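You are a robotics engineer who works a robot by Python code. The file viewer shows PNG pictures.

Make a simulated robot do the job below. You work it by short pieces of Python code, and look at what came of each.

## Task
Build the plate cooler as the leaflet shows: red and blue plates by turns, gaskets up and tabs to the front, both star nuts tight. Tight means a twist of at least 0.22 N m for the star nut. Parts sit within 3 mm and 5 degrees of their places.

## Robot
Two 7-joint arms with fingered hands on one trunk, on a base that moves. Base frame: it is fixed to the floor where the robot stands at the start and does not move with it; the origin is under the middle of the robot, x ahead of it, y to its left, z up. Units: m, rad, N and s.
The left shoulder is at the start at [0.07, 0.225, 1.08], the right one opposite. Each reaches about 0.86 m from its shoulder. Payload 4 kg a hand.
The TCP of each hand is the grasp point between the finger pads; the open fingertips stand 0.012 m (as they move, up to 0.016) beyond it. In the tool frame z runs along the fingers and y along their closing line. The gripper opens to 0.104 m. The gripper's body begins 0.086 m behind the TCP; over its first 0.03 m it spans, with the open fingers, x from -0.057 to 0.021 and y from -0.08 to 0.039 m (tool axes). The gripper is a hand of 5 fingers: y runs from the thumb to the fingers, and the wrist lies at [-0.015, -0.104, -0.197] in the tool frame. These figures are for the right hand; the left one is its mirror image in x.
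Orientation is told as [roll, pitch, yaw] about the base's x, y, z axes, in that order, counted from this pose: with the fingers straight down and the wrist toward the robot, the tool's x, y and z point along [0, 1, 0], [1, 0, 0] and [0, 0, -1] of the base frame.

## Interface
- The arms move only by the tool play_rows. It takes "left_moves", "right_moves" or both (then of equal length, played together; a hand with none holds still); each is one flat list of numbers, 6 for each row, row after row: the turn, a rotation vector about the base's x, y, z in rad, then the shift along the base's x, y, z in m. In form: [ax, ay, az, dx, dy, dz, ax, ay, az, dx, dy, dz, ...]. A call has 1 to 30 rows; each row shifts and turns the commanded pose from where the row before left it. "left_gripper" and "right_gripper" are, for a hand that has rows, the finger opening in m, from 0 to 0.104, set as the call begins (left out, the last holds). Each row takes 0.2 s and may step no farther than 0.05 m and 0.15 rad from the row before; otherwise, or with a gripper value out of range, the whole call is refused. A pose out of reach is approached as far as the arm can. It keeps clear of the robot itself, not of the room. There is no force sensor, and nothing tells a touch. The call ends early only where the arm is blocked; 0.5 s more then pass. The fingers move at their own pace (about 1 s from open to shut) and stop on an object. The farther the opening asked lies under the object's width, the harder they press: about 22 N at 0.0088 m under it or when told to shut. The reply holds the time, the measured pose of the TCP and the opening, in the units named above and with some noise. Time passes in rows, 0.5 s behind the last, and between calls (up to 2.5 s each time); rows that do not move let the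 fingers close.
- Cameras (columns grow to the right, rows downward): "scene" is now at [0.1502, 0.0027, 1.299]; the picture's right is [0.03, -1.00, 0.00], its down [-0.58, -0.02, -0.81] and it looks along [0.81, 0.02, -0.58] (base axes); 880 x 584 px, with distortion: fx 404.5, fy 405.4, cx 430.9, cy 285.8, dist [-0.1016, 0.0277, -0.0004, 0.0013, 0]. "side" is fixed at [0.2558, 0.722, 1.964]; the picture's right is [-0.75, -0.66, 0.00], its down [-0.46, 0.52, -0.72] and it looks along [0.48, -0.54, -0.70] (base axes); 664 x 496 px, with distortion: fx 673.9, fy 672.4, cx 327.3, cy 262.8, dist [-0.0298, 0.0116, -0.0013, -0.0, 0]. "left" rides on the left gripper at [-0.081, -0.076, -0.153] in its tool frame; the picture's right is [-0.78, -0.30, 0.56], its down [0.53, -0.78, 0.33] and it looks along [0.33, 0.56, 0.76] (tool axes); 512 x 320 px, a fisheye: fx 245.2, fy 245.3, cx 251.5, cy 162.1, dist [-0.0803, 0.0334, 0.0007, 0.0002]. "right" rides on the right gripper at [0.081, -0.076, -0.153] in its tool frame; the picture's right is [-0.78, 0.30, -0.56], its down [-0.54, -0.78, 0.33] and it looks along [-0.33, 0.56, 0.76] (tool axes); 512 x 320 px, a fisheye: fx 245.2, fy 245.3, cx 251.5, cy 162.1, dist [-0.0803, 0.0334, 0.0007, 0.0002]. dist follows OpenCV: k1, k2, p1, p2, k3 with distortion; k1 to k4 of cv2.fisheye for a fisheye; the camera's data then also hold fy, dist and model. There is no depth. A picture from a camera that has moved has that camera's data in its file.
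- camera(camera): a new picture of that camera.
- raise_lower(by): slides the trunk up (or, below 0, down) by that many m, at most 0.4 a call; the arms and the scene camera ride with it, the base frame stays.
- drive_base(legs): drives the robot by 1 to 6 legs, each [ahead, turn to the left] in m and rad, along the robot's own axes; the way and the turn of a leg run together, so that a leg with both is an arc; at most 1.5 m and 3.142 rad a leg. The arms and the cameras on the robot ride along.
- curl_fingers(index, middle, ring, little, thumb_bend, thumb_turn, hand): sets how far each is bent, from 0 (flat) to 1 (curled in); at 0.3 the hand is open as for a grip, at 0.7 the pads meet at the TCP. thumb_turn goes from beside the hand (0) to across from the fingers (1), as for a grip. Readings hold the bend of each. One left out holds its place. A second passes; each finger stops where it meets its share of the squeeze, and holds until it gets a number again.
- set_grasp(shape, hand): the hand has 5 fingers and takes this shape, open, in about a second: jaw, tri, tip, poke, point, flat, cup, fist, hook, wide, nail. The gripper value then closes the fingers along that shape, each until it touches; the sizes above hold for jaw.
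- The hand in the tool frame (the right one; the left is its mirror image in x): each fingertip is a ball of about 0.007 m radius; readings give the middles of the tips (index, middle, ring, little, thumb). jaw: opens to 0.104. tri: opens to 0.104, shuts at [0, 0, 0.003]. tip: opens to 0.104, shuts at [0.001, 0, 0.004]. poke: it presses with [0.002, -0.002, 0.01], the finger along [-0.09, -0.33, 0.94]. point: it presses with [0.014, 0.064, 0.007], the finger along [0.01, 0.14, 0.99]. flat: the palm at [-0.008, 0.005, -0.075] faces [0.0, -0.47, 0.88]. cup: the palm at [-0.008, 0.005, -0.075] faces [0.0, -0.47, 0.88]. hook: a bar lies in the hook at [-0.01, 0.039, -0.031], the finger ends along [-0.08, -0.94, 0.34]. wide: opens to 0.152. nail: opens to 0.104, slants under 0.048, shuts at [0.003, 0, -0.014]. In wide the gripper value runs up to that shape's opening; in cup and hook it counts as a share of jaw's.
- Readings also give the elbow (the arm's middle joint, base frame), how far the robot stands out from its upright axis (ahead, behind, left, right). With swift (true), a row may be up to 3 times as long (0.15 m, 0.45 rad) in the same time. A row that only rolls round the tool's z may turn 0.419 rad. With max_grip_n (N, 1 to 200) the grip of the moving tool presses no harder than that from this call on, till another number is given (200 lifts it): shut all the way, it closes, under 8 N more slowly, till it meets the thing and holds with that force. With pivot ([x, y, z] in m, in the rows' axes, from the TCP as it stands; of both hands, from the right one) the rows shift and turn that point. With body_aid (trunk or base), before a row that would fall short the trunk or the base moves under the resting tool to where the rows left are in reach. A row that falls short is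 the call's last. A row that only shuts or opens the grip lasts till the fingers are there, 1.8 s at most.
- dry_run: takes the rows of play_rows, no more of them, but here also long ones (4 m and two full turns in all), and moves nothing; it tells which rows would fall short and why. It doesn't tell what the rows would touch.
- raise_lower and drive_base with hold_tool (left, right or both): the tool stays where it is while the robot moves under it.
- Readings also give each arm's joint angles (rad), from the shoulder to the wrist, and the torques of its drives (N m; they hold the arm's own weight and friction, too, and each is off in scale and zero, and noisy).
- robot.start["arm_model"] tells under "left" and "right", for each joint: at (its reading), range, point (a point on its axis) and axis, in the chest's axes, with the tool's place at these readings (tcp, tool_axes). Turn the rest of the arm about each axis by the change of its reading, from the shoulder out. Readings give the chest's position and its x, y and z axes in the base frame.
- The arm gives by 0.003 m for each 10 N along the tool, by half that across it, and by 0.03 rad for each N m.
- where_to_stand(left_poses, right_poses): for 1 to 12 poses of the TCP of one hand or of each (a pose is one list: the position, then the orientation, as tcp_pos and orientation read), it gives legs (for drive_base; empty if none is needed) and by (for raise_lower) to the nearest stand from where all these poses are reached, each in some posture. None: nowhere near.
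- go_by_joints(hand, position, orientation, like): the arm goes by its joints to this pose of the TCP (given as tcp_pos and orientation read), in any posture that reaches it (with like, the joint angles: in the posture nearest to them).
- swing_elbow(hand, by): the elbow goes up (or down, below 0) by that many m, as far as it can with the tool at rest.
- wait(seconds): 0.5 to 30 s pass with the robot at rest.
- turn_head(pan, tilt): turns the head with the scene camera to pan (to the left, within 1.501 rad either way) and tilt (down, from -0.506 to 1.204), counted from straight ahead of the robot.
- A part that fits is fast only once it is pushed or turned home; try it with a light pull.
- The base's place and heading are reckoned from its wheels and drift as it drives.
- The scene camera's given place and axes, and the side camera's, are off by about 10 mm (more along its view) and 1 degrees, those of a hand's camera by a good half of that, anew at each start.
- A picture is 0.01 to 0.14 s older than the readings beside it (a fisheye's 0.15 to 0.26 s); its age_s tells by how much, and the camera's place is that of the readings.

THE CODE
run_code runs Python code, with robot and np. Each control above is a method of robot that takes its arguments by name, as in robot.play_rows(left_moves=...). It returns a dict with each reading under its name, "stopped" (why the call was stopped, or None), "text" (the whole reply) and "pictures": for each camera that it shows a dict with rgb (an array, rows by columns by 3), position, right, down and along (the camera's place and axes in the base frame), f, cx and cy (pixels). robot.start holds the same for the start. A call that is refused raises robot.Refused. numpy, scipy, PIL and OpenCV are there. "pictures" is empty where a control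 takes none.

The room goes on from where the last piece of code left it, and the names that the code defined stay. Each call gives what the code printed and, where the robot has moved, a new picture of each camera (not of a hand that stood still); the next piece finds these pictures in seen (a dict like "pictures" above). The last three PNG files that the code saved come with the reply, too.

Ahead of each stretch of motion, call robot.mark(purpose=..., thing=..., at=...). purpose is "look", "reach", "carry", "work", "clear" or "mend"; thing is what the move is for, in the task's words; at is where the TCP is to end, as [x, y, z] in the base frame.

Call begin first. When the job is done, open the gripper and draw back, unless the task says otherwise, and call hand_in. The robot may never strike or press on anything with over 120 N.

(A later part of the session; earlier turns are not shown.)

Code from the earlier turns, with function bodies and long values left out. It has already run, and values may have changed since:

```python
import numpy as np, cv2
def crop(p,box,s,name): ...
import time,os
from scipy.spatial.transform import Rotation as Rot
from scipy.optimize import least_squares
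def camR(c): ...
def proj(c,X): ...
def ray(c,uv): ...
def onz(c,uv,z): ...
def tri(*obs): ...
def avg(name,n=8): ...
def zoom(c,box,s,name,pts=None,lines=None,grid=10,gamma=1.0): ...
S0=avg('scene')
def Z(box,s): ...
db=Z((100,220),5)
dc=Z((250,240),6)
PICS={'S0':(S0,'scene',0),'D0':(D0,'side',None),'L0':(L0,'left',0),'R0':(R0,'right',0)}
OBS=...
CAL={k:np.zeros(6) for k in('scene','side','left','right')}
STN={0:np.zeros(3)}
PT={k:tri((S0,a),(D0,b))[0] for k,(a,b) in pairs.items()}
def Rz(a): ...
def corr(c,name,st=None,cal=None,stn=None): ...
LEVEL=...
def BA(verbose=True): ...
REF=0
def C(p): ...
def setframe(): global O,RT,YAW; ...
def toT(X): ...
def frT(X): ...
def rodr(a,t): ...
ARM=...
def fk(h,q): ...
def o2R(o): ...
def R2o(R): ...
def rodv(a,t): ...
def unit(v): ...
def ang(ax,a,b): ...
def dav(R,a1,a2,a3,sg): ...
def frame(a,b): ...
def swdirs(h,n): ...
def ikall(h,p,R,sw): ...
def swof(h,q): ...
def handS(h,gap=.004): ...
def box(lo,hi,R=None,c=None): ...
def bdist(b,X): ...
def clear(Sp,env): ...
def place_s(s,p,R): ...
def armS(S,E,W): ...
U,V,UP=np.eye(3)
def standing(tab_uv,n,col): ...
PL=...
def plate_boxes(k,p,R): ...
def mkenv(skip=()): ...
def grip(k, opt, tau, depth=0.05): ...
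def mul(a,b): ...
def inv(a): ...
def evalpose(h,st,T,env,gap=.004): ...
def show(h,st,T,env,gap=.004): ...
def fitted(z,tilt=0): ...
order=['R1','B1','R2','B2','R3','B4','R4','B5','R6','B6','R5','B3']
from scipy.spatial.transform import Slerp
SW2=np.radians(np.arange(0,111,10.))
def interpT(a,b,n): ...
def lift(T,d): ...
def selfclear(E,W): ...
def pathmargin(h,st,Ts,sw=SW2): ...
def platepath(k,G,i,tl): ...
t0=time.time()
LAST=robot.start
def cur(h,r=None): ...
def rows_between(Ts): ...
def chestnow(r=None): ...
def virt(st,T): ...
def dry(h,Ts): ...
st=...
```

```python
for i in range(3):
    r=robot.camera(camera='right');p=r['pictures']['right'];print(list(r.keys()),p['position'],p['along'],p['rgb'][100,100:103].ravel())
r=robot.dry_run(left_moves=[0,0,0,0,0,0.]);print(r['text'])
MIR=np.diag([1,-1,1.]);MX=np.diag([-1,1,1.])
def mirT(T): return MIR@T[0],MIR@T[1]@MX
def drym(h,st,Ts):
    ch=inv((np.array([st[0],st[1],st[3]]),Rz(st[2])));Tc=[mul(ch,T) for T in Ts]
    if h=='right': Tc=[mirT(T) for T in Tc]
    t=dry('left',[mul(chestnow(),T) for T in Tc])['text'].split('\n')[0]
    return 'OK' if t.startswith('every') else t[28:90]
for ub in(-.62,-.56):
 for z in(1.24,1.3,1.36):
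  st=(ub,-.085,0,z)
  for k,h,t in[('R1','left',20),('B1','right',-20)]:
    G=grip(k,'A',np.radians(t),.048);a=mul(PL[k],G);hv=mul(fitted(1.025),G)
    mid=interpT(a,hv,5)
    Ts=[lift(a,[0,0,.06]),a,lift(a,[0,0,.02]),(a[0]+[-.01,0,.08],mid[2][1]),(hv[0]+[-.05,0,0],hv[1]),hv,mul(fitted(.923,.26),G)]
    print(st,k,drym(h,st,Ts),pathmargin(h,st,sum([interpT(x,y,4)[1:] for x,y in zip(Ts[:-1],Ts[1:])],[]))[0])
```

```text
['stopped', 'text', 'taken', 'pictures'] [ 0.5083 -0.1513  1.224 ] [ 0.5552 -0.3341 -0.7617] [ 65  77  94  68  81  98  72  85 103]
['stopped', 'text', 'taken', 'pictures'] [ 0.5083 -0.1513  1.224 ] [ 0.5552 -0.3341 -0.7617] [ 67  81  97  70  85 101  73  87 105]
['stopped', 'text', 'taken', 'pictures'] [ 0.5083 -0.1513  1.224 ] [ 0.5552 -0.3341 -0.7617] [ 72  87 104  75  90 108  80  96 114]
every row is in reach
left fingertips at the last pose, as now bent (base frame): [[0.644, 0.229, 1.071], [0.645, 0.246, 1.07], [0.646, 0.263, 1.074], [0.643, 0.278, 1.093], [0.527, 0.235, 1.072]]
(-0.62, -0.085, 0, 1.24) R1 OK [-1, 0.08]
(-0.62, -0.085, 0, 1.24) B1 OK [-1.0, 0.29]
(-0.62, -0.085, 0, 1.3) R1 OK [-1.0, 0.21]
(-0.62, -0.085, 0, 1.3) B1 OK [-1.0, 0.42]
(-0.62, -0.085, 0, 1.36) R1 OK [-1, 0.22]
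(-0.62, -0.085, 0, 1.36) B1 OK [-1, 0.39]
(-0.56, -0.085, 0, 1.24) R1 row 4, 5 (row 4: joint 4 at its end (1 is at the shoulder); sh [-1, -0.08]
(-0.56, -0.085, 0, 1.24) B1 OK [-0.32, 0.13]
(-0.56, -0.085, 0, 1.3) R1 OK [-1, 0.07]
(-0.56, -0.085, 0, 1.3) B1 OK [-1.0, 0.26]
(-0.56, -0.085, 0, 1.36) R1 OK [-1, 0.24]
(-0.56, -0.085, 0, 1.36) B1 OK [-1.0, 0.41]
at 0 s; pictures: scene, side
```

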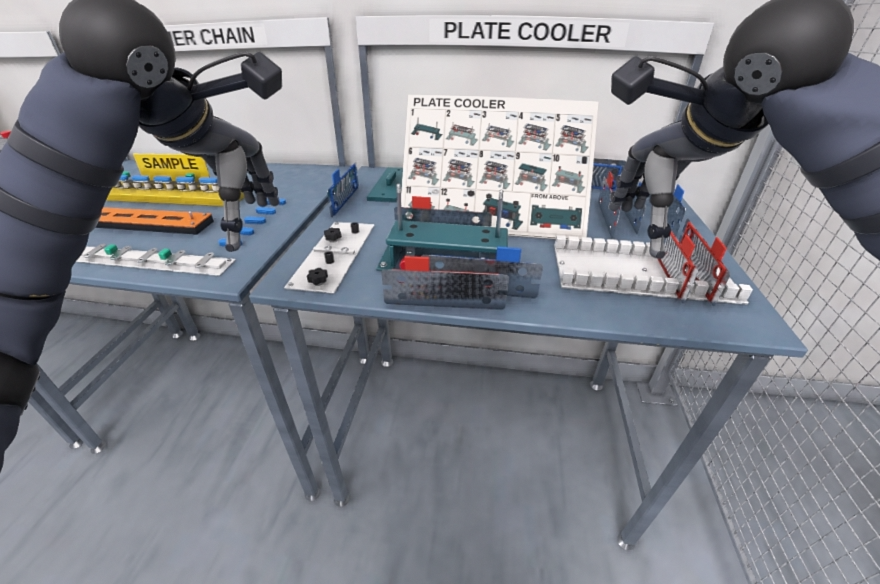

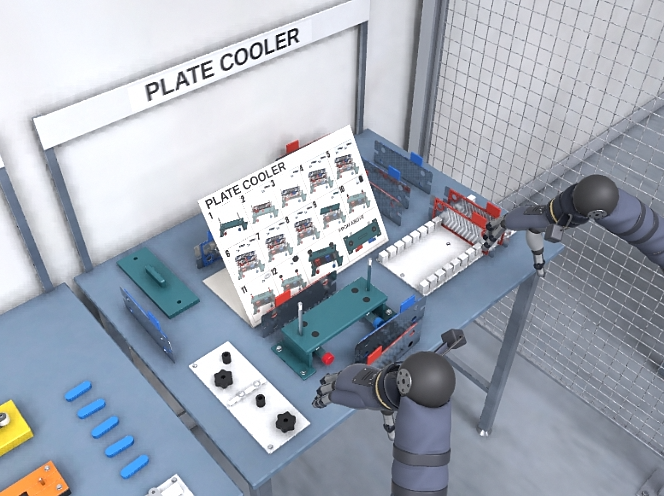

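```python
src=r'''
LM={}   # name -> (ref pic, normal, radius m)
def gray(c):
    if '_g' not in c: c['_g']=cv2.cvtColor(c['rgb'],cv2.COLOR_RGB2GRAY).astype(np.float32)
    return c['_g']
def match(cn,k,search=6,cref=None):
    ref,n,rad,uvref=LM[k];cr=C(ref) if cref is None else cref;X=PT[k]
    v=ray(cr,uvref);X0=cr['position']+v*((X-cr['position'])@n)/(v@n)
    d=X-cn['position'];D=np.linalg.norm(d)
    if d@cn['along']<.3*D or -(d@n)/D<.25: return None
    u=proj(cn,X)[0];h=int(np.clip(rad*cn['f']/D,4,20));g=gray(cn);c=np.round(u).astype(int);m=h+search
    if c[0]-m<0 or c[1]-m<0 or c[0]+m>=g.shape[1] or c[1]+m>=g.shape[0]: return None
    gx,gy=np.meshgrid(np.arange(-h,h+1),np.arange(-h,h+1));r=ray(cn,np.c_[gx.ravel()+u[0],gy.ravel()+u[1]])
    P=cn['position']+r*(((X-cn['position'])@n)/(r@n))[:,None];mask=(np.linalg.norm(P-X,axis=1)<rad*1.25).reshape(gx.shape)
    if mask.sum()<25: return None
    q=proj(cr,P-X+X0).astype(np.float32)
    sc=(cr['f']/np.linalg.norm(X-cr['position']))/(cn['f']/D);gr=gray(PICS[ref][0])
    if sc>1.3: gr=cv2.GaussianBlur(gr,(0,0),.6*np.sqrt(sc*sc-1))
    t=cv2.remap(gr,q[:,0].reshape(gx.shape),q[:,1].reshape(gx.shape),cv2.INTER_CUBIC)
    w=g[c[1]-m:c[1]+m+1,c[0]-m:c[0]+m+1]
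    if sc<.7: w=cv2.GaussianBlur(w,(0,0),.5*np.sqrt(1/sc**2-1))
    s=np.nan_to_num(cv2.matchTemplate(w,t,cv2.TM_CCOEFF_NORMED,mask=mask.astype(np.float32)),nan=-1,posinf=-1,neginf=-1)
    j,i=np.unravel_index(s.argmax(),s.shape)
    if not(0<i<2*search and 0<j<2*search): return None
    p=s[j-1:j+2,i-1:i+2].astype(float);gvec=np.array([p[1,2]-p[1,0],p[2,1]-p[0,1]])/2;xy=(p[2,2]+p[0,0]-p[0,2]-p[2,0])/4
    H=np.array([[p[1,2]+p[1,0]-2*p[1,1],xy],[xy,p[2,1]+p[0,1]-2*p[1,1]]])
    if np.linalg.eigvalsh(H).max()>-1e-3: return None
    o=-np.linalg.solve(H,gvec)
    if np.abs(o).max()>1: return None
    return c+np.array([i,j])-search+o,float(s[j,i])
def moved(c,x):
    o=dict(c);R=Rot.from_rotvec(x[:3]).as_matrix()@camR(c);o['position']=c['position']+x[3:];o['right'],o['down'],o['along']=R.T;return o
DEAD=set()
def locate(cn,search=(12,3),thr=.8,prior=(.02,.02)):
    gray(cn);x=np.zeros(6);refs={r:C(r) for r in{v[0] for v in LM.values()}};M={}
    for sr in search:
        cc=moved(cn,x);M={}
        for k in LM:
            if k in DEAD: continue
            m=match(cc,k,sr,refs[LM[k][0]])
            if m and m[1]>thr: M[k]=m[0]
        if len(M)<3: return cn,{},x
        X=np.array([PT[k] for k in M]);uv=np.array(list(M.values()))
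        f=lambda x:np.r_[(proj(moved(cn,x),X)-uv).ravel()/.4,x[:3]/prior[0],x[3:]/prior[1]]
        x=least_squares(f,x,loss='soft_l1',x_scale=.01).x;x=least_squares(f,x,loss='cauchy',f_scale=1.5,x_scale=.01).x
    e=np.linalg.norm(proj(moved(cn,x),X)-uv,axis=1)
    return moved(cn,x),{k:p for (k,p),ee in zip(M.items(),e) if ee<1.5},x
NUI={}
def C(p):
    c,n,s=PICS[p];o=corr(c,n,s)
    return moved(o,NUI[p]) if p in NUI else o
def addpic(tag,c,name,st,search=(12,3),thr=.8,prior=(.02,.02),quiet=False):
    global OBS
    PICS[tag]=(c,name,st);NUI.pop(tag,None);cc,M,x=locate(C(tag),search,thr,prior)
    OBS=[o for o in OBS if o[0]!=tag]+[(tag,k,p,.3) for k,p in M.items()]
    if not quiet: print(tag,len(M),'marks; shift',x)
    return cc
def BA(verbose=True,nfev=25):
    cn=list(CAL);sn=[s for s in STN if s!=REF];pn=sorted({o[1] for o in OBS});by={}
    for o in OBS: by.setdefault(o[0],[]).append(o)
    nn=[p for p in by if PICS[p][1]!='side'];ix={};o=0
    for key,n in[(('c',c),6) for c in cn]+[(('s',s),3) for s in sn]+[(('n',p),6) for p in nn]+[(('p',p),3) for p in pn]: ix[key]=np.arange(o,o+n);o+=n
    x0=np.concatenate([CAL[c] for c in cn]+[STN[s] for s in sn]+[NUI.get(p,np.zeros(6)) for p in nn]+[PT[p] for p in pn])
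    D={p:(np.array([ix['p',o[1]] for o in os_]),np.array([o[2] for o in os_]),np.array([o[3] for o in os_])[:,None]) for p,os_ in by.items()}
    def res(p,x):
        c,name,s=PICS[p];cc=corr(c,name,s,x[ix['c',name]],None if s is None else(np.zeros(3) if s==REF else x[ix['s',s]]))
        if ('n',p) in ix: cc=moved(cc,x[ix['n',p]])
        return ((proj(cc,x[D[p][0]])-D[p][1])/D[p][2]).ravel()
    A=[];b=[]
    def pri(i,sd,mu=0):
        for j,(a,s_) in enumerate(zip(i,sd)): r=np.zeros(o);r[a]=1/s_;A.append(r);b.append((mu[j] if np.ndim(mu) else mu)/s_)
    for c in cn: pri(ix['c',c],(1 if c in('scene','side') else .6)*np.array([.012,.012,.012,.007,.007,.01]))
    for s in sn: pri(ix['s',s],[.1,.1,.1])
    for p in nn: pri(ix['n',p],[.003]*3+[.0012]*3 if PICS[p][1]!='scene' else [.002]*3+[.001]*3)
    for p in pn: pri(ix['p',p],[.03]*3,PT[p])
    for g in LEVEL:
        ii=[ix['p',k][2] for k in g if('p',k) in ix]
        for a in ii: r=np.zeros(o);r[ii]=-1/len(ii)/.0003;r[a]+=1/.0003;A.append(r);b.append(0)
    A=np.array(A);b=np.array(b);x=x0
    for it in range(6):
        H=A.T@A;g=A.T@(A@x-b)
        for p in by:
            c,name,s=PICS[p];r=res(p,x);cols=list(ix['c',name])+(list(ix['s',s]) if('s',s) in ix else [])+(list(ix['n',p]) if('n',p) in ix else [])
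            n=len(r)//2;J=np.zeros((2*n,len(cols)+3*n))
            for j,a in enumerate(cols): y=x.copy();y[a]+=1e-6;J[:,j]=(res(p,y)-r)/1e-6
            for d in range(3):
                y=x.copy();y[np.unique(D[p][0][:,d])]+=1e-6;dd=(res(p,y)-r)/1e-6
                J[np.arange(2*n),len(cols)+3*np.repeat(np.arange(n),2)+d]=dd
            allc=np.r_[cols,D[p][0].ravel()].astype(int);w=np.repeat(1/(1+((r.reshape(-1,2)**2).sum(1))/9),2)
            np.add.at(H,(allc[:,None],allc[None]),J.T@(J*w[:,None]));np.add.at(g,allc,J.T@(w*r))
        x=x-np.linalg.solve(H,g)
    for (t,k),i in ix.items(): {'c':CAL,'s':STN,'n':NUI,'p':PT}[t][k]=x[i]
    setframe()
    if verbose:
        sd=np.sqrt(np.diag(np.linalg.inv(H)))
        for p in list(by)[-8:]: print(p,len(by[p]),'rms %.2f'%np.sqrt(((res(p,x).reshape(-1,2)*D[p][2])**2).mean()),NUI.get(p,''))
        for c in cn: print(c,CAL[c],'+-',sd[ix['c',c]])
        print({s:STN[s] for s in sn[-2:]},'O',O,'+-',sd[ix['p','portNL']],np.degrees(YAW))
'''
open('lib2.py','w').write(src);exec(src)
def obsof(p,k): return [o[2] for o in OBS if o[0]==p and o[1]==k][0]
for k,rad in[('portFL',.011),('portNL',.011),('portFR',.011),('portNR',.011),('rackS1',.009),('rackS2',.009),('ppN',.012),('trayNR',.014),('trayNL',.014),('trayFR',.014)]:
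    LM[k]=('D0',UP,rad,obsof('D0',k))
Dc=C('D0');Sc=C('S0')
for k,p,z,rad in[('scrFL',dc(174,652),.852,.008),('scrNL',dc(319,796),.852,.008),('scrFR',dc(833,431),.852,.008),('trayS1',db(851,1134),.85,.007),('trayS2',db(473,729),.85,.007)]:
    PT[k]=onz(Dc,p,z);LM[k]=('D0',UP,rad,p);OBS.append(('D0',k,p,.3))
nl=np.cross(PT['leafTR']-PT['leafTL'],PT['leafBR']-PT['leafTL']);nl=unit(nl);nl*=-np.sign(nl[0]);print(nl)
mask=np.zeros((584,880),np.uint8);cv2.fillPoly(mask,[np.array([[412,98],[592,108],[582,226],[528,226],[526,196],[505,184],[412,178]])],255)
cs=cv2.goodFeaturesToTrack(gray(S0),45,.03,13,mask=mask,blockSize=7)[:,0]
for i,p in enumerate(cs):
    v=ray(Sc,p);k='lf%02d'%i;PT[k]=Sc['position']+v*((PT['leafTL']-Sc['position'])@nl)/(v@nl);LM[k]=('S0',nl,.02,tuple(p));OBS.append(('S0',k,tuple(p),.2))
for tag in('S0','D0','R0','L0'):
    cc,M,x=locate(C(tag),(5,3));have={o[1] for o in OBS if o[0]==tag}
    OBS+=[(tag,k,p,.3) for k,p in M.items() if k not in have];print(tag,len(M),x,[k for k in M if not k.startswith('lf')])
BA()
for k in LM:
    if not k.startswith('lf'): print(k,toT(PT[k]))
```

```text
[-0.8501  0.1031  0.5164]
S0 51 [-0.0005 -0.0008 -0.0008  0.0006  0.0007 -0.001 ] ['portNL', 'portFR', 'portNR', 'trayNR', 'trayNL', 'trayFR']
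D0 58 [ 0.0021  0.0044 -0.0026  0.005   0.0002  0.0058] ['portFL', 'portNL', 'portFR', 'portNR', 'rackS1', 'rackS2', 'ppN', 'trayNR', 'trayNL', 'trayFR', 'scrFL', 'scrNL', 'scrFR', 'trayS1', 'trayS2']
R0 27 [-0.0012 -0.     -0.0018  0.0005  0.0017 -0.0014] ['portNL', 'portFR', 'portNR', 'trayNR']
L0 9 [ 0.0009  0.0018  0.0019  0.0005 -0.0013  0.0004] ['portFL', 'portNL', 'portFR', 'portNR', 'rackS1', 'trayNR', 'trayNL', 'trayFR', 'trayS1']
S0 88 rms 0.13 [ 0.0002  0.0002  0.0001 -0.     -0.     -0.0002]
D0 91 rms 0.16 
R0 41 rms 0.31 [-0.0006 -0.      0.0011  0.0001  0.0002  0.0001]
L0 19 rms 0.33 [-0.0005 -0.0007 -0.0014  0.     -0.     -0.    ]
scene [-0.0052 -0.0066  0.0045  0.0013  0.0078  0.0079] +- [0.0031 0.0039 0.0036 0.0032 0.0028 0.0038]
side [-0.0026  0.0123  0.0049  0.0061 -0.0041 -0.0047] +- [0.0032 0.0031 0.0032 0.0043 0.0045 0.0064]
left [0.0086 0.0026 0.0032 0.0001 0.     0.0004] +- [0.0044 0.0041 0.0041 0.0026 0.0026 0.0029]
right [ 0.0025  0.0009 -0.0066 -0.0003 -0.003  -0.0022] +- [0.004  0.0039 0.004  0.0026 0.0026 0.0028]
{} O [ 0.8484 -0.0072  0.9112] +- [0.0024 0.0023 0.0025] -7.468090260703844
portFL [0.0179 0.0722 0.9112]
portNL [-0.0179  0.0722  0.9112]
portFR [ 0.018  -0.0722  0.9112]
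portNR [-0.018  -0.0722  0.9112]
rackS1 [ 0.0196 -0.2287  0.853 ]
rackS2 [ 0.0195 -0.3914  0.853 ]
ppN [0.2868 0.2106 0.8585]
trayNR [-0.1411  0.191   0.8493]
trayNL [-0.1407  0.2902  0.8492]
trayFR [0.1306 0.1901 0.8493]
scrFL [0.04   0.1234 0.852 ]
scrNL [-0.0411  0.1255  0.852 ]
scrFR [-0.04   -0.1239  0.8517]
trayS1 [-0.1292  0.2808  0.8506]
trayS2 [0.1212 0.281  0.8501]
at 0 s; pictures: none, as the robot has not moved
```

```python
src=r'''
ST=0
def T2B(T):
    s=STN[ST];Ri=Rz(-s[2]);return Ri@(frT(T[0])-[s[0],s[1],0]),Ri@RT@T[1]
def B2T(T):
    s=STN[ST];Rs=Rz(s[2]);return toT(Rs@T[0]+[s[0],s[1],0]),RT.T@Rs@T[1]
def camT(c):
    o=dict(c);o['position']=toT(c['position']);o['right'],o['down'],o['along']=(RT.T@camR(c)).T;return o
def station():
    p,R=B2T(chestnow());return (p[0],p[1],np.arctan2(R[1,0],R[0,0]),p[2])
def dT(a,b): return np.linalg.norm(a[0]-b[0]),Rot.from_matrix(a[1].T@b[1]).magnitude()
def mkpath(Ts,v=.036,w=.125,win=2.,n=None):
    k=len(Ts)-1;v=np.broadcast_to(v,k);w=np.broadcast_to(w,k)
    du=[max(dT(a,b)[0]/vv,dT(a,b)[1]/ww,1e-3) for a,b,vv,ww in zip(Ts[:-1],Ts[1:],v,w)]
    N=max(int(np.ceil(sum(du)+win-1e-6)),n or 1);t=np.r_[0,np.cumsum(du)]*(N-win)/sum(du)
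    sl=Slerp(t,Rot.from_matrix([T[1] for T in Ts]));P=np.array([T[0] for T in Ts]);out=[]
    for i in range(N+1):
        tt=np.clip(i-np.linspace(0,win,13),0,t[-1])
        out.append((np.array([np.interp(tt,t,P[:,d]).mean() for d in range(3)]),sl(tt).mean().as_matrix()))
    return out
def plateS():
    return np.array([(x,y,0,.002) for x in np.linspace(-.105,.105,29) for y in np.linspace(-.035,.035,8) if not(abs(x)>.085 and abs(y)<.008)])
def check(h,path,env,gap=.004,held=None,skip=0):
    w=(9,None,0);wp=(9,None,0)
    for i in range(skip,len(path)-1):
        for T in interpT(path[i],path[i+1],3)[1:]:
            c=clear(place_s(handS(h,gap),*T),env)
            if c[0]<w[0]: w=(round(c[0],4),c[1],i+1)
            if held is not None:
                c=clear(place_s(plateS(),*mul(T,inv(held))),env)
                if c[0]<wp[0]: wp=(round(c[0],4),c[1],i+1)
    return w,wp
CMD={}
def upd(r):
    global LAST
    if 'left_tcp_pos' in r: LAST=r
    if r.get('stopped'): print('STOPPED',r['stopped'],r['text'][:400])
    return r
def cmdT(h): return B2T(CMD[h])
def nowT(h): return B2T(cur(h))
def rep(h):
    a=nowT(h);b=cmdT(h);print(h,'at',a[0],'err mm',((a[0]-b[0])*1e3).round(1),'rot',Rot.from_matrix(a[1]@b[1].T).as_rotvec().round(3),'gap',LAST[h+'_finger_gap'],'q',LAST[h+'_joint angles'],'elb',B2T((np.array(LAST[h+'_elbow']),np.eye(3)))[0].round(2),'t',LAST['time_s'])
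def dryp(**paths):
    kw={}
    for h,p in paths.items():
        p=[T2B(T) for T in p];idx=np.unique(np.round(np.linspace(0,len(p)-1,min(len(p),31))).astype(int));kw[h+'_moves']=rows_between([p[i] for i in idx])
    return ' / '.join(l for l in robot.dry_run(**kw)['text'].split('\n') if 'fingertips' not in l)
def play(left=None,right=None,lg=None,rg=None,**kw):
    ps={h:[T2B(T) for T in p] for h,p in(('left',left),('right',right)) if p is not None};n=max(len(p) for p in ps.values())
    for h in ps: ps[h]=[CMD[h]]+ps[h][1:]+[ps[h][-1]]*(n-len(ps[h]))
    for i in range(0,n-1,30):
        a={h+'_moves':rows_between(p[i:i+31]) for h,p in ps.items()}
        if i==0:
            if lg is not None: a['left_gripper']=lg
            if rg is not None: a['right_gripper']=rg
        r=upd(robot.play_rows(**a,**kw))
        for h,p in ps.items(): CMD[h]=p[i:i+31][-1]
        bad=[h for h in ps if dT(cur(h),CMD[h])[0]>.008 or dT(cur(h),CMD[h])[1]>.06]
        if r.get('stopped') or bad:
            print('OFF PATH',r['text'][:600])
            for h in ps: rep(h)
            for h in (bad or ps): CMD[h]=cur(h)
            raise RuntimeError('stopped')
    for h in ps: rep(h)
    return r
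def mark(purpose,thing,T): robot.mark(purpose=purpose,thing=thing,at=[round(float(x),4) for x in T2B(T)[0]])
def jline(h,q0,q1,n=25,ch=None):
    ch=B2T(chestnow()) if ch is None else ch;out=[];arm=[]
    for t in np.linspace(0,1,n):
        p,R,P,A=fk(h,np.array(q0)*(1-t)+np.array(q1)*t);out.append(mul(ch,(p,R)));w=lambda x:ch[0]+ch[1]@x;arm.append(armS(w(P[1]),w(P[3]),w(P[5])))
    return out,arm
def qfor(h,T,sw,br,ch=None):
    ch=B2T(chestnow()) if ch is None else ch;Q,M,E,W=ikall(h,*mul(inv(ch),T),np.radians([sw]));return Q[br,0],M[br,0]
def gojoints(h,T,q):
    b=T2B(T);r=upd(robot.go_by_joints(hand=h,position=[float(x) for x in b[0]],orientation=[float(x) for x in R2o(b[1])],like=[float(x) for x in q]));CMD[h]=b;rep(h);return r
'''
open('lib3.py','w').write(src);exec(src)
PL['R1']=standing((toT(PT['R1tabL'])+toT(PT['R1tabR']))[:2]/2,U,'R');PL['B1']=standing((toT(PT['B1tabL'])+toT(PT['B1tabR']))[:2]/2,U,'B')
robot.mark(purpose='reach',thing='front blue plate',at=[0.584,-0.232,1.07])
r=upd(robot.raise_lower(by=0.24,hold_tool='both'));print(r['text'])
for h in ARM: CMD[h]=cur(h)
stA=(-.58,-.085,0,1.32)
GB1=grip('B1','A',np.radians(-20),.048)
tgt=B2T(virt(stA,lift(mul(PL['B1'],GB1),[0,-.02,.13])))
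for sw in(20,35,50,65):
    q1,m=qfor('right',tgt,sw,1);path,arm=jline('right',LAST['right_joint angles'],q1)
    P=np.array([T[0] for T in path]);print(sw,q1,m,P.min(0),P.max(0),check('right',path,mkenv(),.1))
print(np.degrees(swof('right',LAST['right_joint angles'])))
```

```text
time_s: 4.1
left_tcp_pos: [0.5861, 0.2342, 1.073]
left_orientation: [0.001, -0.001, 0.001]
left_finger_gap: 0.1036
left_shape: jaw
left_bend: [0.3, 0.3, 0.3, 0.3, 0.3, 0.97]
left_fingertips: [[-0.0055, 0.0585, 0.0031], [0.0111, 0.0588, 0.0034], [0.0273, 0.0594, 0.0], [0.0423, 0.0566, -0.0187], [-0.0001, -0.0586, 0.0018]]
left_joint angles: [0.827, 0.756, -0.717, 1.857, 0.681, -1.478, 0.716]
left_joint torques: [11.66, 4.39, 5.86, 4.35, -0.52, 0.63, 0.12]
left_elbow: [0.2646, 0.4419, 1.1623]
right_tcp_pos: [0.5847, -0.233, 1.069]
right_orientation: [0.0, 0.001, 0.0]
right_finger_gap: 0.1035
right_shape: jaw
right_bend: [0.3, 0.3, 0.3, 0.3, 0.3, 0.97]
right_fingertips: [[0.0055, 0.0576, 0.0034], [-0.0102, 0.0596, 0.0035], [-0.0273, 0.0588, -0.0003], [-0.043, 0.0573, -0.0191], [0.0002, -0.0591, 0.0019]]
right_joint angles: [1.023, 0.874, -1.021, 1.864, -2.358, 1.346, -2.271]
right_joint torques: [8.91, 1.97, 7.88, 2.93, -0.36, -0.48, 0.06]
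right_elbow: [0.2679, -0.4684, 1.2126]
trunk travel left (down, up): [-0.815, 0.125]
robot x, y, heading: [0.0029, -0.0008, -0.001]
stands out: [0.663, 0.27, 0.523, 0.546]
chest position: [0.0002, 0.0007, 1.3186]
chest axes: [[1.0, 0.0, -0.0001], [0.0, 1.0, 0.0001], [0.0001, -0.0001, 1.0]]
head pan, tilt: [0.028, 0.621]
20 [ 0.3694  0.1295 -0.4166  2.1763  0.2438 -1.7215  0.7019] 0.28567448028064324 [-0.3551 -0.2573  1.0619] [-0.2009 -0.0029  1.3945] ((np.float64(0.1588), 'B1t', 1), (9, None, 0))
35 [ 0.4791  0.3275 -0.5759  2.1763  0.3793 -1.6482  0.9298] 0.3369673637112989 [-0.3551 -0.2573  1.0619] [-0.2038 -0.0137  1.3715] ((np.float64(0.1592), 'B1t', 1), (9, None, 0))
50 [ 0.6324  0.5036 -0.7723  2.1763  0.4946 -1.5471  1.1453] 0.3369673637112989 [-0.3551 -0.2573  1.0619] [-0.2117 -0.0209  1.3491] ((np.float64(0.1598), 'B1t', 1), (9, None, 0))
65 [ 0.8417  0.6446 -1.0207  2.1763  0.5866 -1.4243  1.35  ] 0.3369673637112989 [-0.3551 -0.2573  1.0619] [-0.2258 -0.0241  1.3268] ((np.float64(0.1605), 'B1t', 1), (9, None, 0))
69.8572587295231
at 4 s; pictures: scene, side
```

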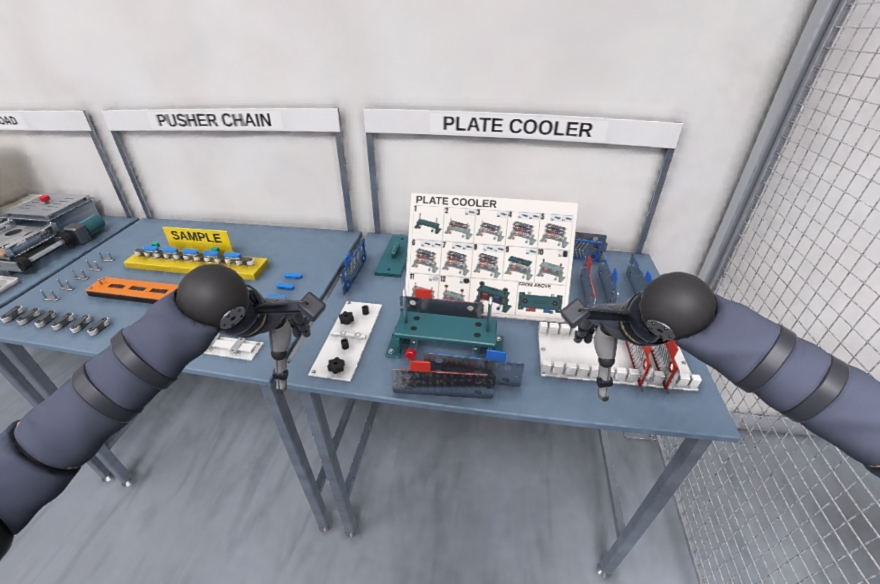

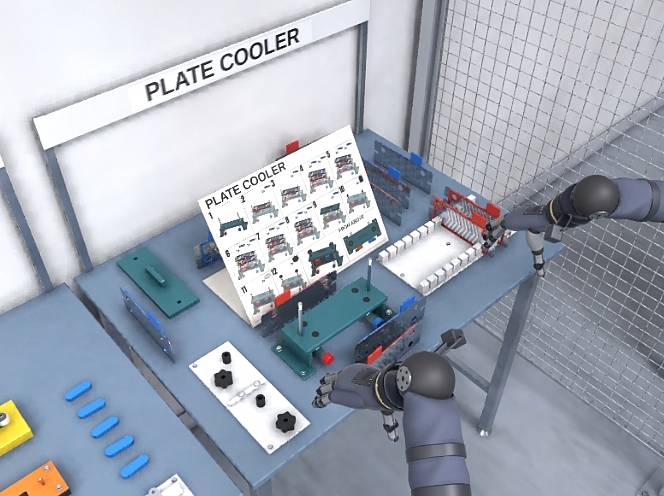

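```python
addpic('S1',avg('scene'),'scene',0)
q1,m=qfor('right',tgt,55,1)
mark('reach','front blue plate',lift(mul(PL['B1'],GB1),[0,-.02,.13]))
try:
    r=gojoints('right',tgt,q1)
except robot.Refused as e: print('refused',e)
```

```text
S1 53 marks; shift [-0.0001 -0.0007 -0.0002  0.0004 -0.0002 -0.0003]
right at [-0.3547 -0.0896  1.0612] err mm [ 0.4 -0.2 -0.6] rot [ 0.004  0.002 -0.001] gap 0.1035 q [0.67, 0.539, -0.824, 2.176, 0.513, -1.517, 1.196] elb [-0.53 -0.45  1.1 ] t 8.8
at 9 s; pictures: scene, right, side
```

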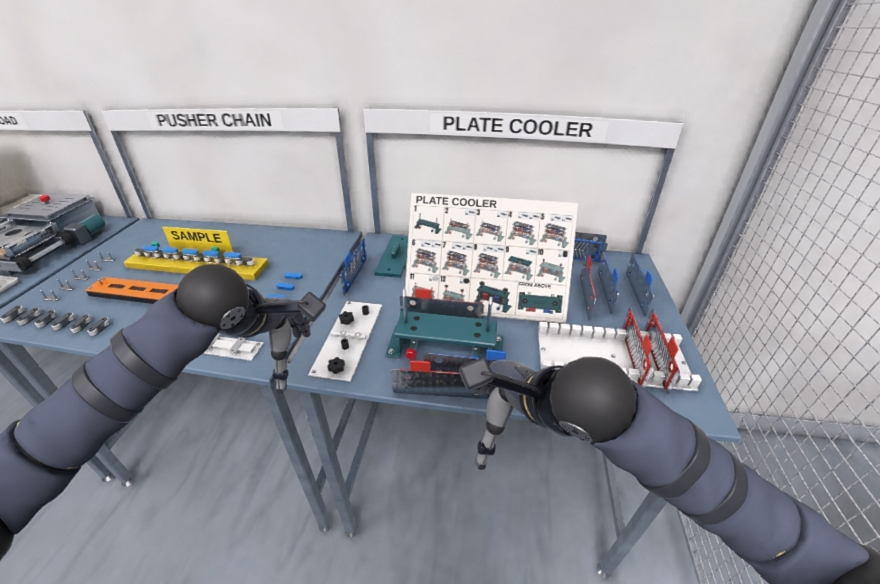

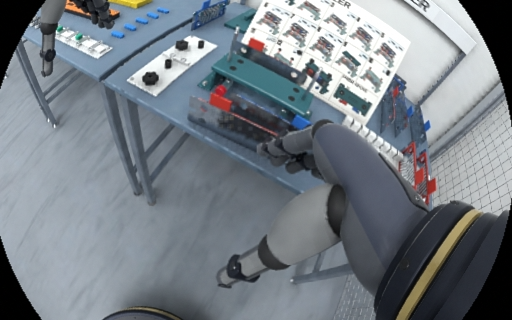

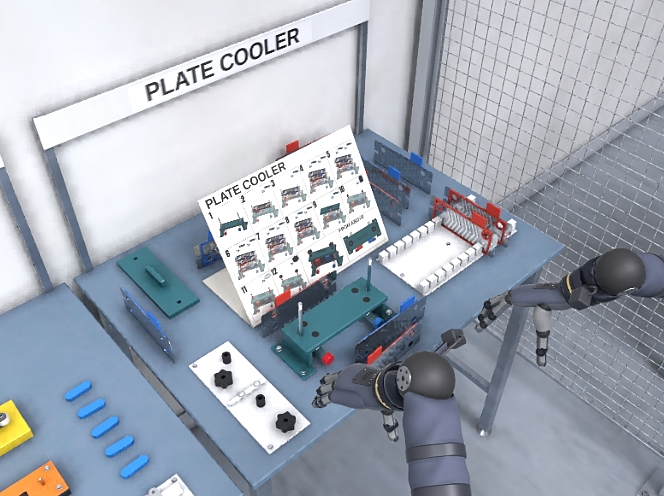

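```python
def camtcp(h,c):
    m=np.array([-1,1,1.]) if h=='left' else np.ones(3)
    return cur(h)[1].T@(c['position']-cur(h)[0])*m
S2=avg('scene');D2=avg('side');R2p=avg('right');L2p=avg('left')
addpic('S2',S2,'scene',0);addpic('R2',R2p,'right',0);addpic('L2',L2p,'left',0)
print(camtcp('right',R2p),camtcp('left',L2p))
zoom(S2,(565,220,675,330),9,'a.png')
print(station())
r=upd(robot.drive_base(legs=[[0.263,-0.130]]));print(r['text'][:60],r['robot x, y, heading'],r['stands out'])
r=upd(robot.turn_head(pan=0.05,tilt=0.88))
for h in ARM: CMD[h]=cur(h)
ST=1;STN[1]=np.zeros(3)
S3=avg('scene');addpic('S3',S3,'scene',1,search=(20,3));
R3p=avg('right');addpic('R3',R3p,'right',1,search=(15,3));L3p=avg('left');addpic('L3',L3p,'left',1,search=(15,3))
print(camtcp('right',R3p),camtcp('left',L3p))
BA();print(station())
```

```text
S2 56 marks; shift [ 0.0004 -0.0013  0.0007  0.     -0.0012 -0.0012]
R2 42 marks; shift [-0.0014 -0.0021 -0.0034 -0.0014 -0.0015  0.0001]
L2 8 marks; shift [-0.0004  0.0034 -0.0017  0.001  -0.      0.0003]
[ 0.0828 -0.0763 -0.1521] [ 0.0853 -0.0752 -0.1527]
(np.float64(-0.8416385733965808), np.float64(-0.10483662144203201), np.float64(0.13034276388540375), np.float64(1.3185))
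time_s: 11.1
left_tcp_pos: [0.8688, 0.142, 1.0726]
left_orie [0.2617, -0.0171, -0.125] [0.664, 0.27, 0.523, 0.458]
S3 46 marks; shift [-0.0022 -0.0007  0.0005  0.0024  0.0019 -0.    ]
R3 37 marks; shift [-0.0025 -0.0008 -0.0006 -0.      0.001   0.0002]
L3 27 marks; shift [ 0.0005 -0.0007 -0.0019  0.0016  0.0001 -0.0003]
[ 0.0813 -0.0772 -0.1504] [ 0.0828 -0.0757 -0.1528]
L0 19 rms 0.34 [-0.0004 -0.0011 -0.0007 -0.      0.0004  0.0001]
S1 53 rms 0.05 [ 0.0003 -0.0001 -0.0003  0.     -0.     -0.    ]
S2 56 rms 0.07 [ 0.0002 -0.      0.      0.     -0.0002 -0.0003]
R2 42 rms 0.07 [-0.0004 -0.0008 -0.0022 -0.0003 -0.0006  0.0002]
L2 8 rms 0.13 [ 0.      0.0011 -0.0006 -0.0001  0.0002  0.0001]
S3 46 rms 0.06 [-0.0008 -0.0003  0.0005  0.0002  0.0002  0.0002]
R3 37 rms 0.13 [-0.0008  0.0005  0.0007 -0.0004  0.0003  0.0002]
L3 27 rms 0.11 [-0.0001 -0.0007 -0.0005  0.0001 -0.0006 -0.0002]
scene [-0.0047 -0.0053  0.0047 -0.0001  0.0074  0.0073] +- [0.0021 0.0028 0.0027 0.0026 0.0023 0.0031]
side [-0.0025  0.0129  0.0056  0.005  -0.0041 -0.0061] +- [0.0024 0.0027 0.0027 0.0038 0.0036 0.0049]
left [ 0.0095  0.0031  0.0052 -0.0005  0.0001 -0.    ] +- [0.0031 0.0028 0.0032 0.0021 0.0022 0.0023]
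right [ 0.0019  0.0027 -0.0055 -0.0003 -0.0025 -0.0039] +- [0.0027 0.0027 0.0032 0.0021 0.0021 0.0023]
{1: array([0.0015, 0.0006, 0.0003])} O [ 0.8484 -0.0068  0.9117] +- [0.0022 0.0021 0.0023] -7.724276510757415
(np.float64(-0.5832985650308472), np.float64(-0.08772506277365238), np.float64(0.007299114451613084), np.float64(1.3192))
at 12 s; pictures: scene, right, left, side, a.png
```

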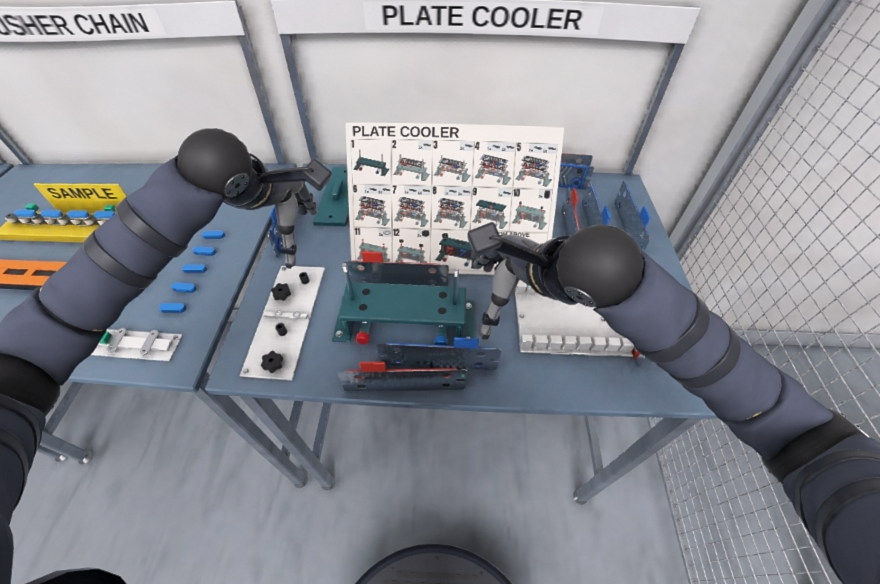

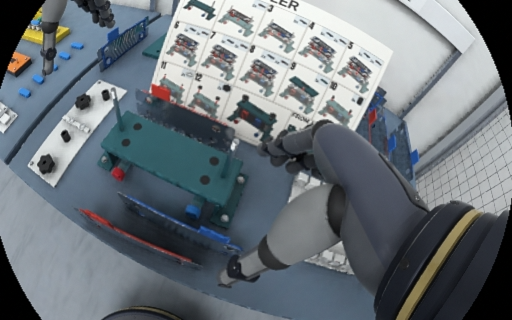

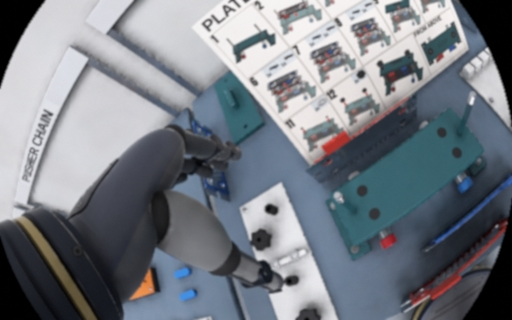

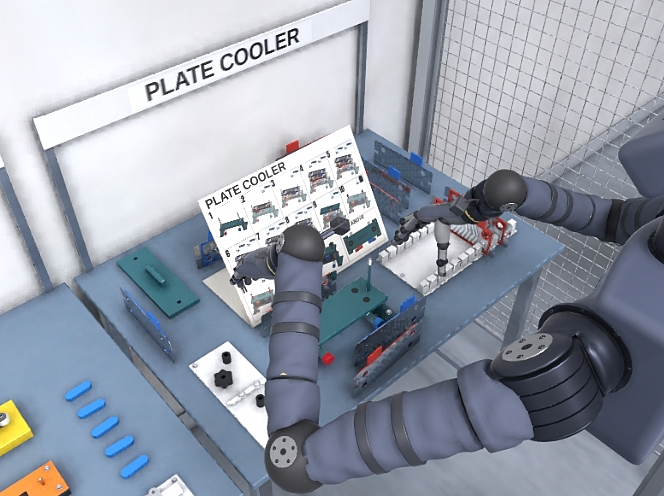

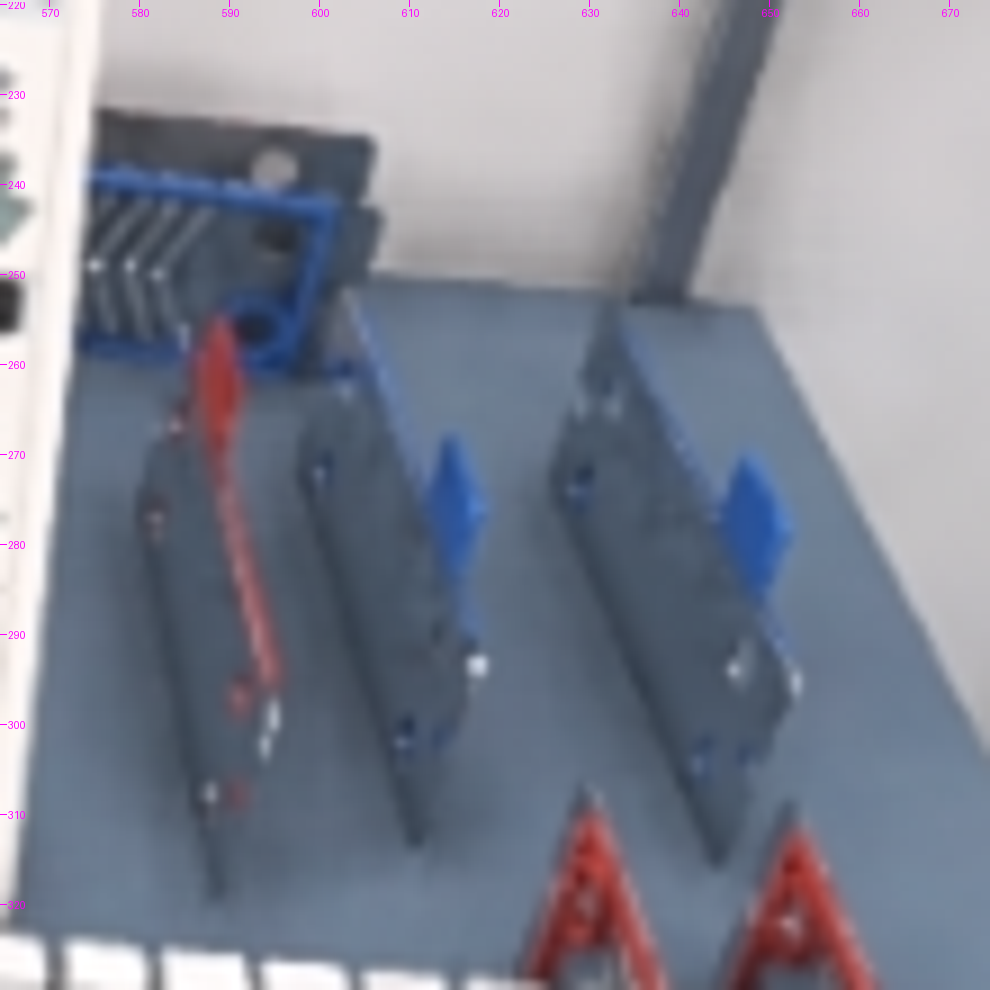

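```python
def outline(k):
    s=.045 if k[0]=='R' else -.045
    o=[(-.105,.035),(s-.02,.035),(s-.02,.061),(s+.02,.061),(s+.02,.035),(.105,.035),(.105,.005),(.0903,.005),(.0903,-.005),(.105,-.005),(.105,-.035),(-.105,-.035),(-.105,-.005),(-.0903,-.005),(-.0903,.005),(-.105,.005),(-.105,.035)]
    return np.array([(x,y,0) for x,y in o])
def dens(P,n=6): return np.concatenate([np.linspace(a,b,n) for a,b in zip(P[:-1],P[1:])])
def plines(c,k,T): return proj(c,dens(outline(k))@T[1].T+T[0])
def CT(p): return camT(C(p))
def rodlines(c):
    return [proj(c,np.linspace([0,s*RV,.911],[0,s*RV,ZTIP],8)) for s in(1,-1)]
RV=.0945;ZTIP=1.005
for k in('R1','B1'):
    a,b=toT(PT[k+'tabL']),toT(PT[k+'tabR']);print(k,a,b);PL[k]=standing((a+b)[:2]/2,U,k[0])
c=CT('R3');zoom(c,(60,70,270,280),6,'a.png',lines=[plines(c,k,PL[k]) for k in('R1','B1')])
c=CT('L3');zoom(c,(300,80,512,320),5,'b.png',lines=[plines(c,k,PL[k]) for k in('R1','B1')])
c=CT('S3');zoom(c,(325,245,515,395),7,'c.png',lines=[plines(c,k,PL[k]) for k in('R1','B1')])
for h in ARM:
    p,R,_,_=fk(h,LAST[h+'_joint angles']);T=mul(chestnow(),(p,R));print(h,(T[0]-cur(h)[0])*1e3,Rot.from_matrix(T[1]@cur(h)[1].T).as_rotvec())
```

```text
R1 [-0.1484  0.0521  0.9445] [-0.1458  0.0121  0.9446]
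B1 [-0.0952 -0.0949  0.9445] [-0.0953 -0.1345  0.9446]
left [0.8779 0.0381 0.2207] [-0.0002  0.0012 -0.0007]
right [-0.0566  0.1476 -0.4925] [-0.0005 -0.0017  0.0007]
at 12 s; pictures: a.png, b.png, c.png
```

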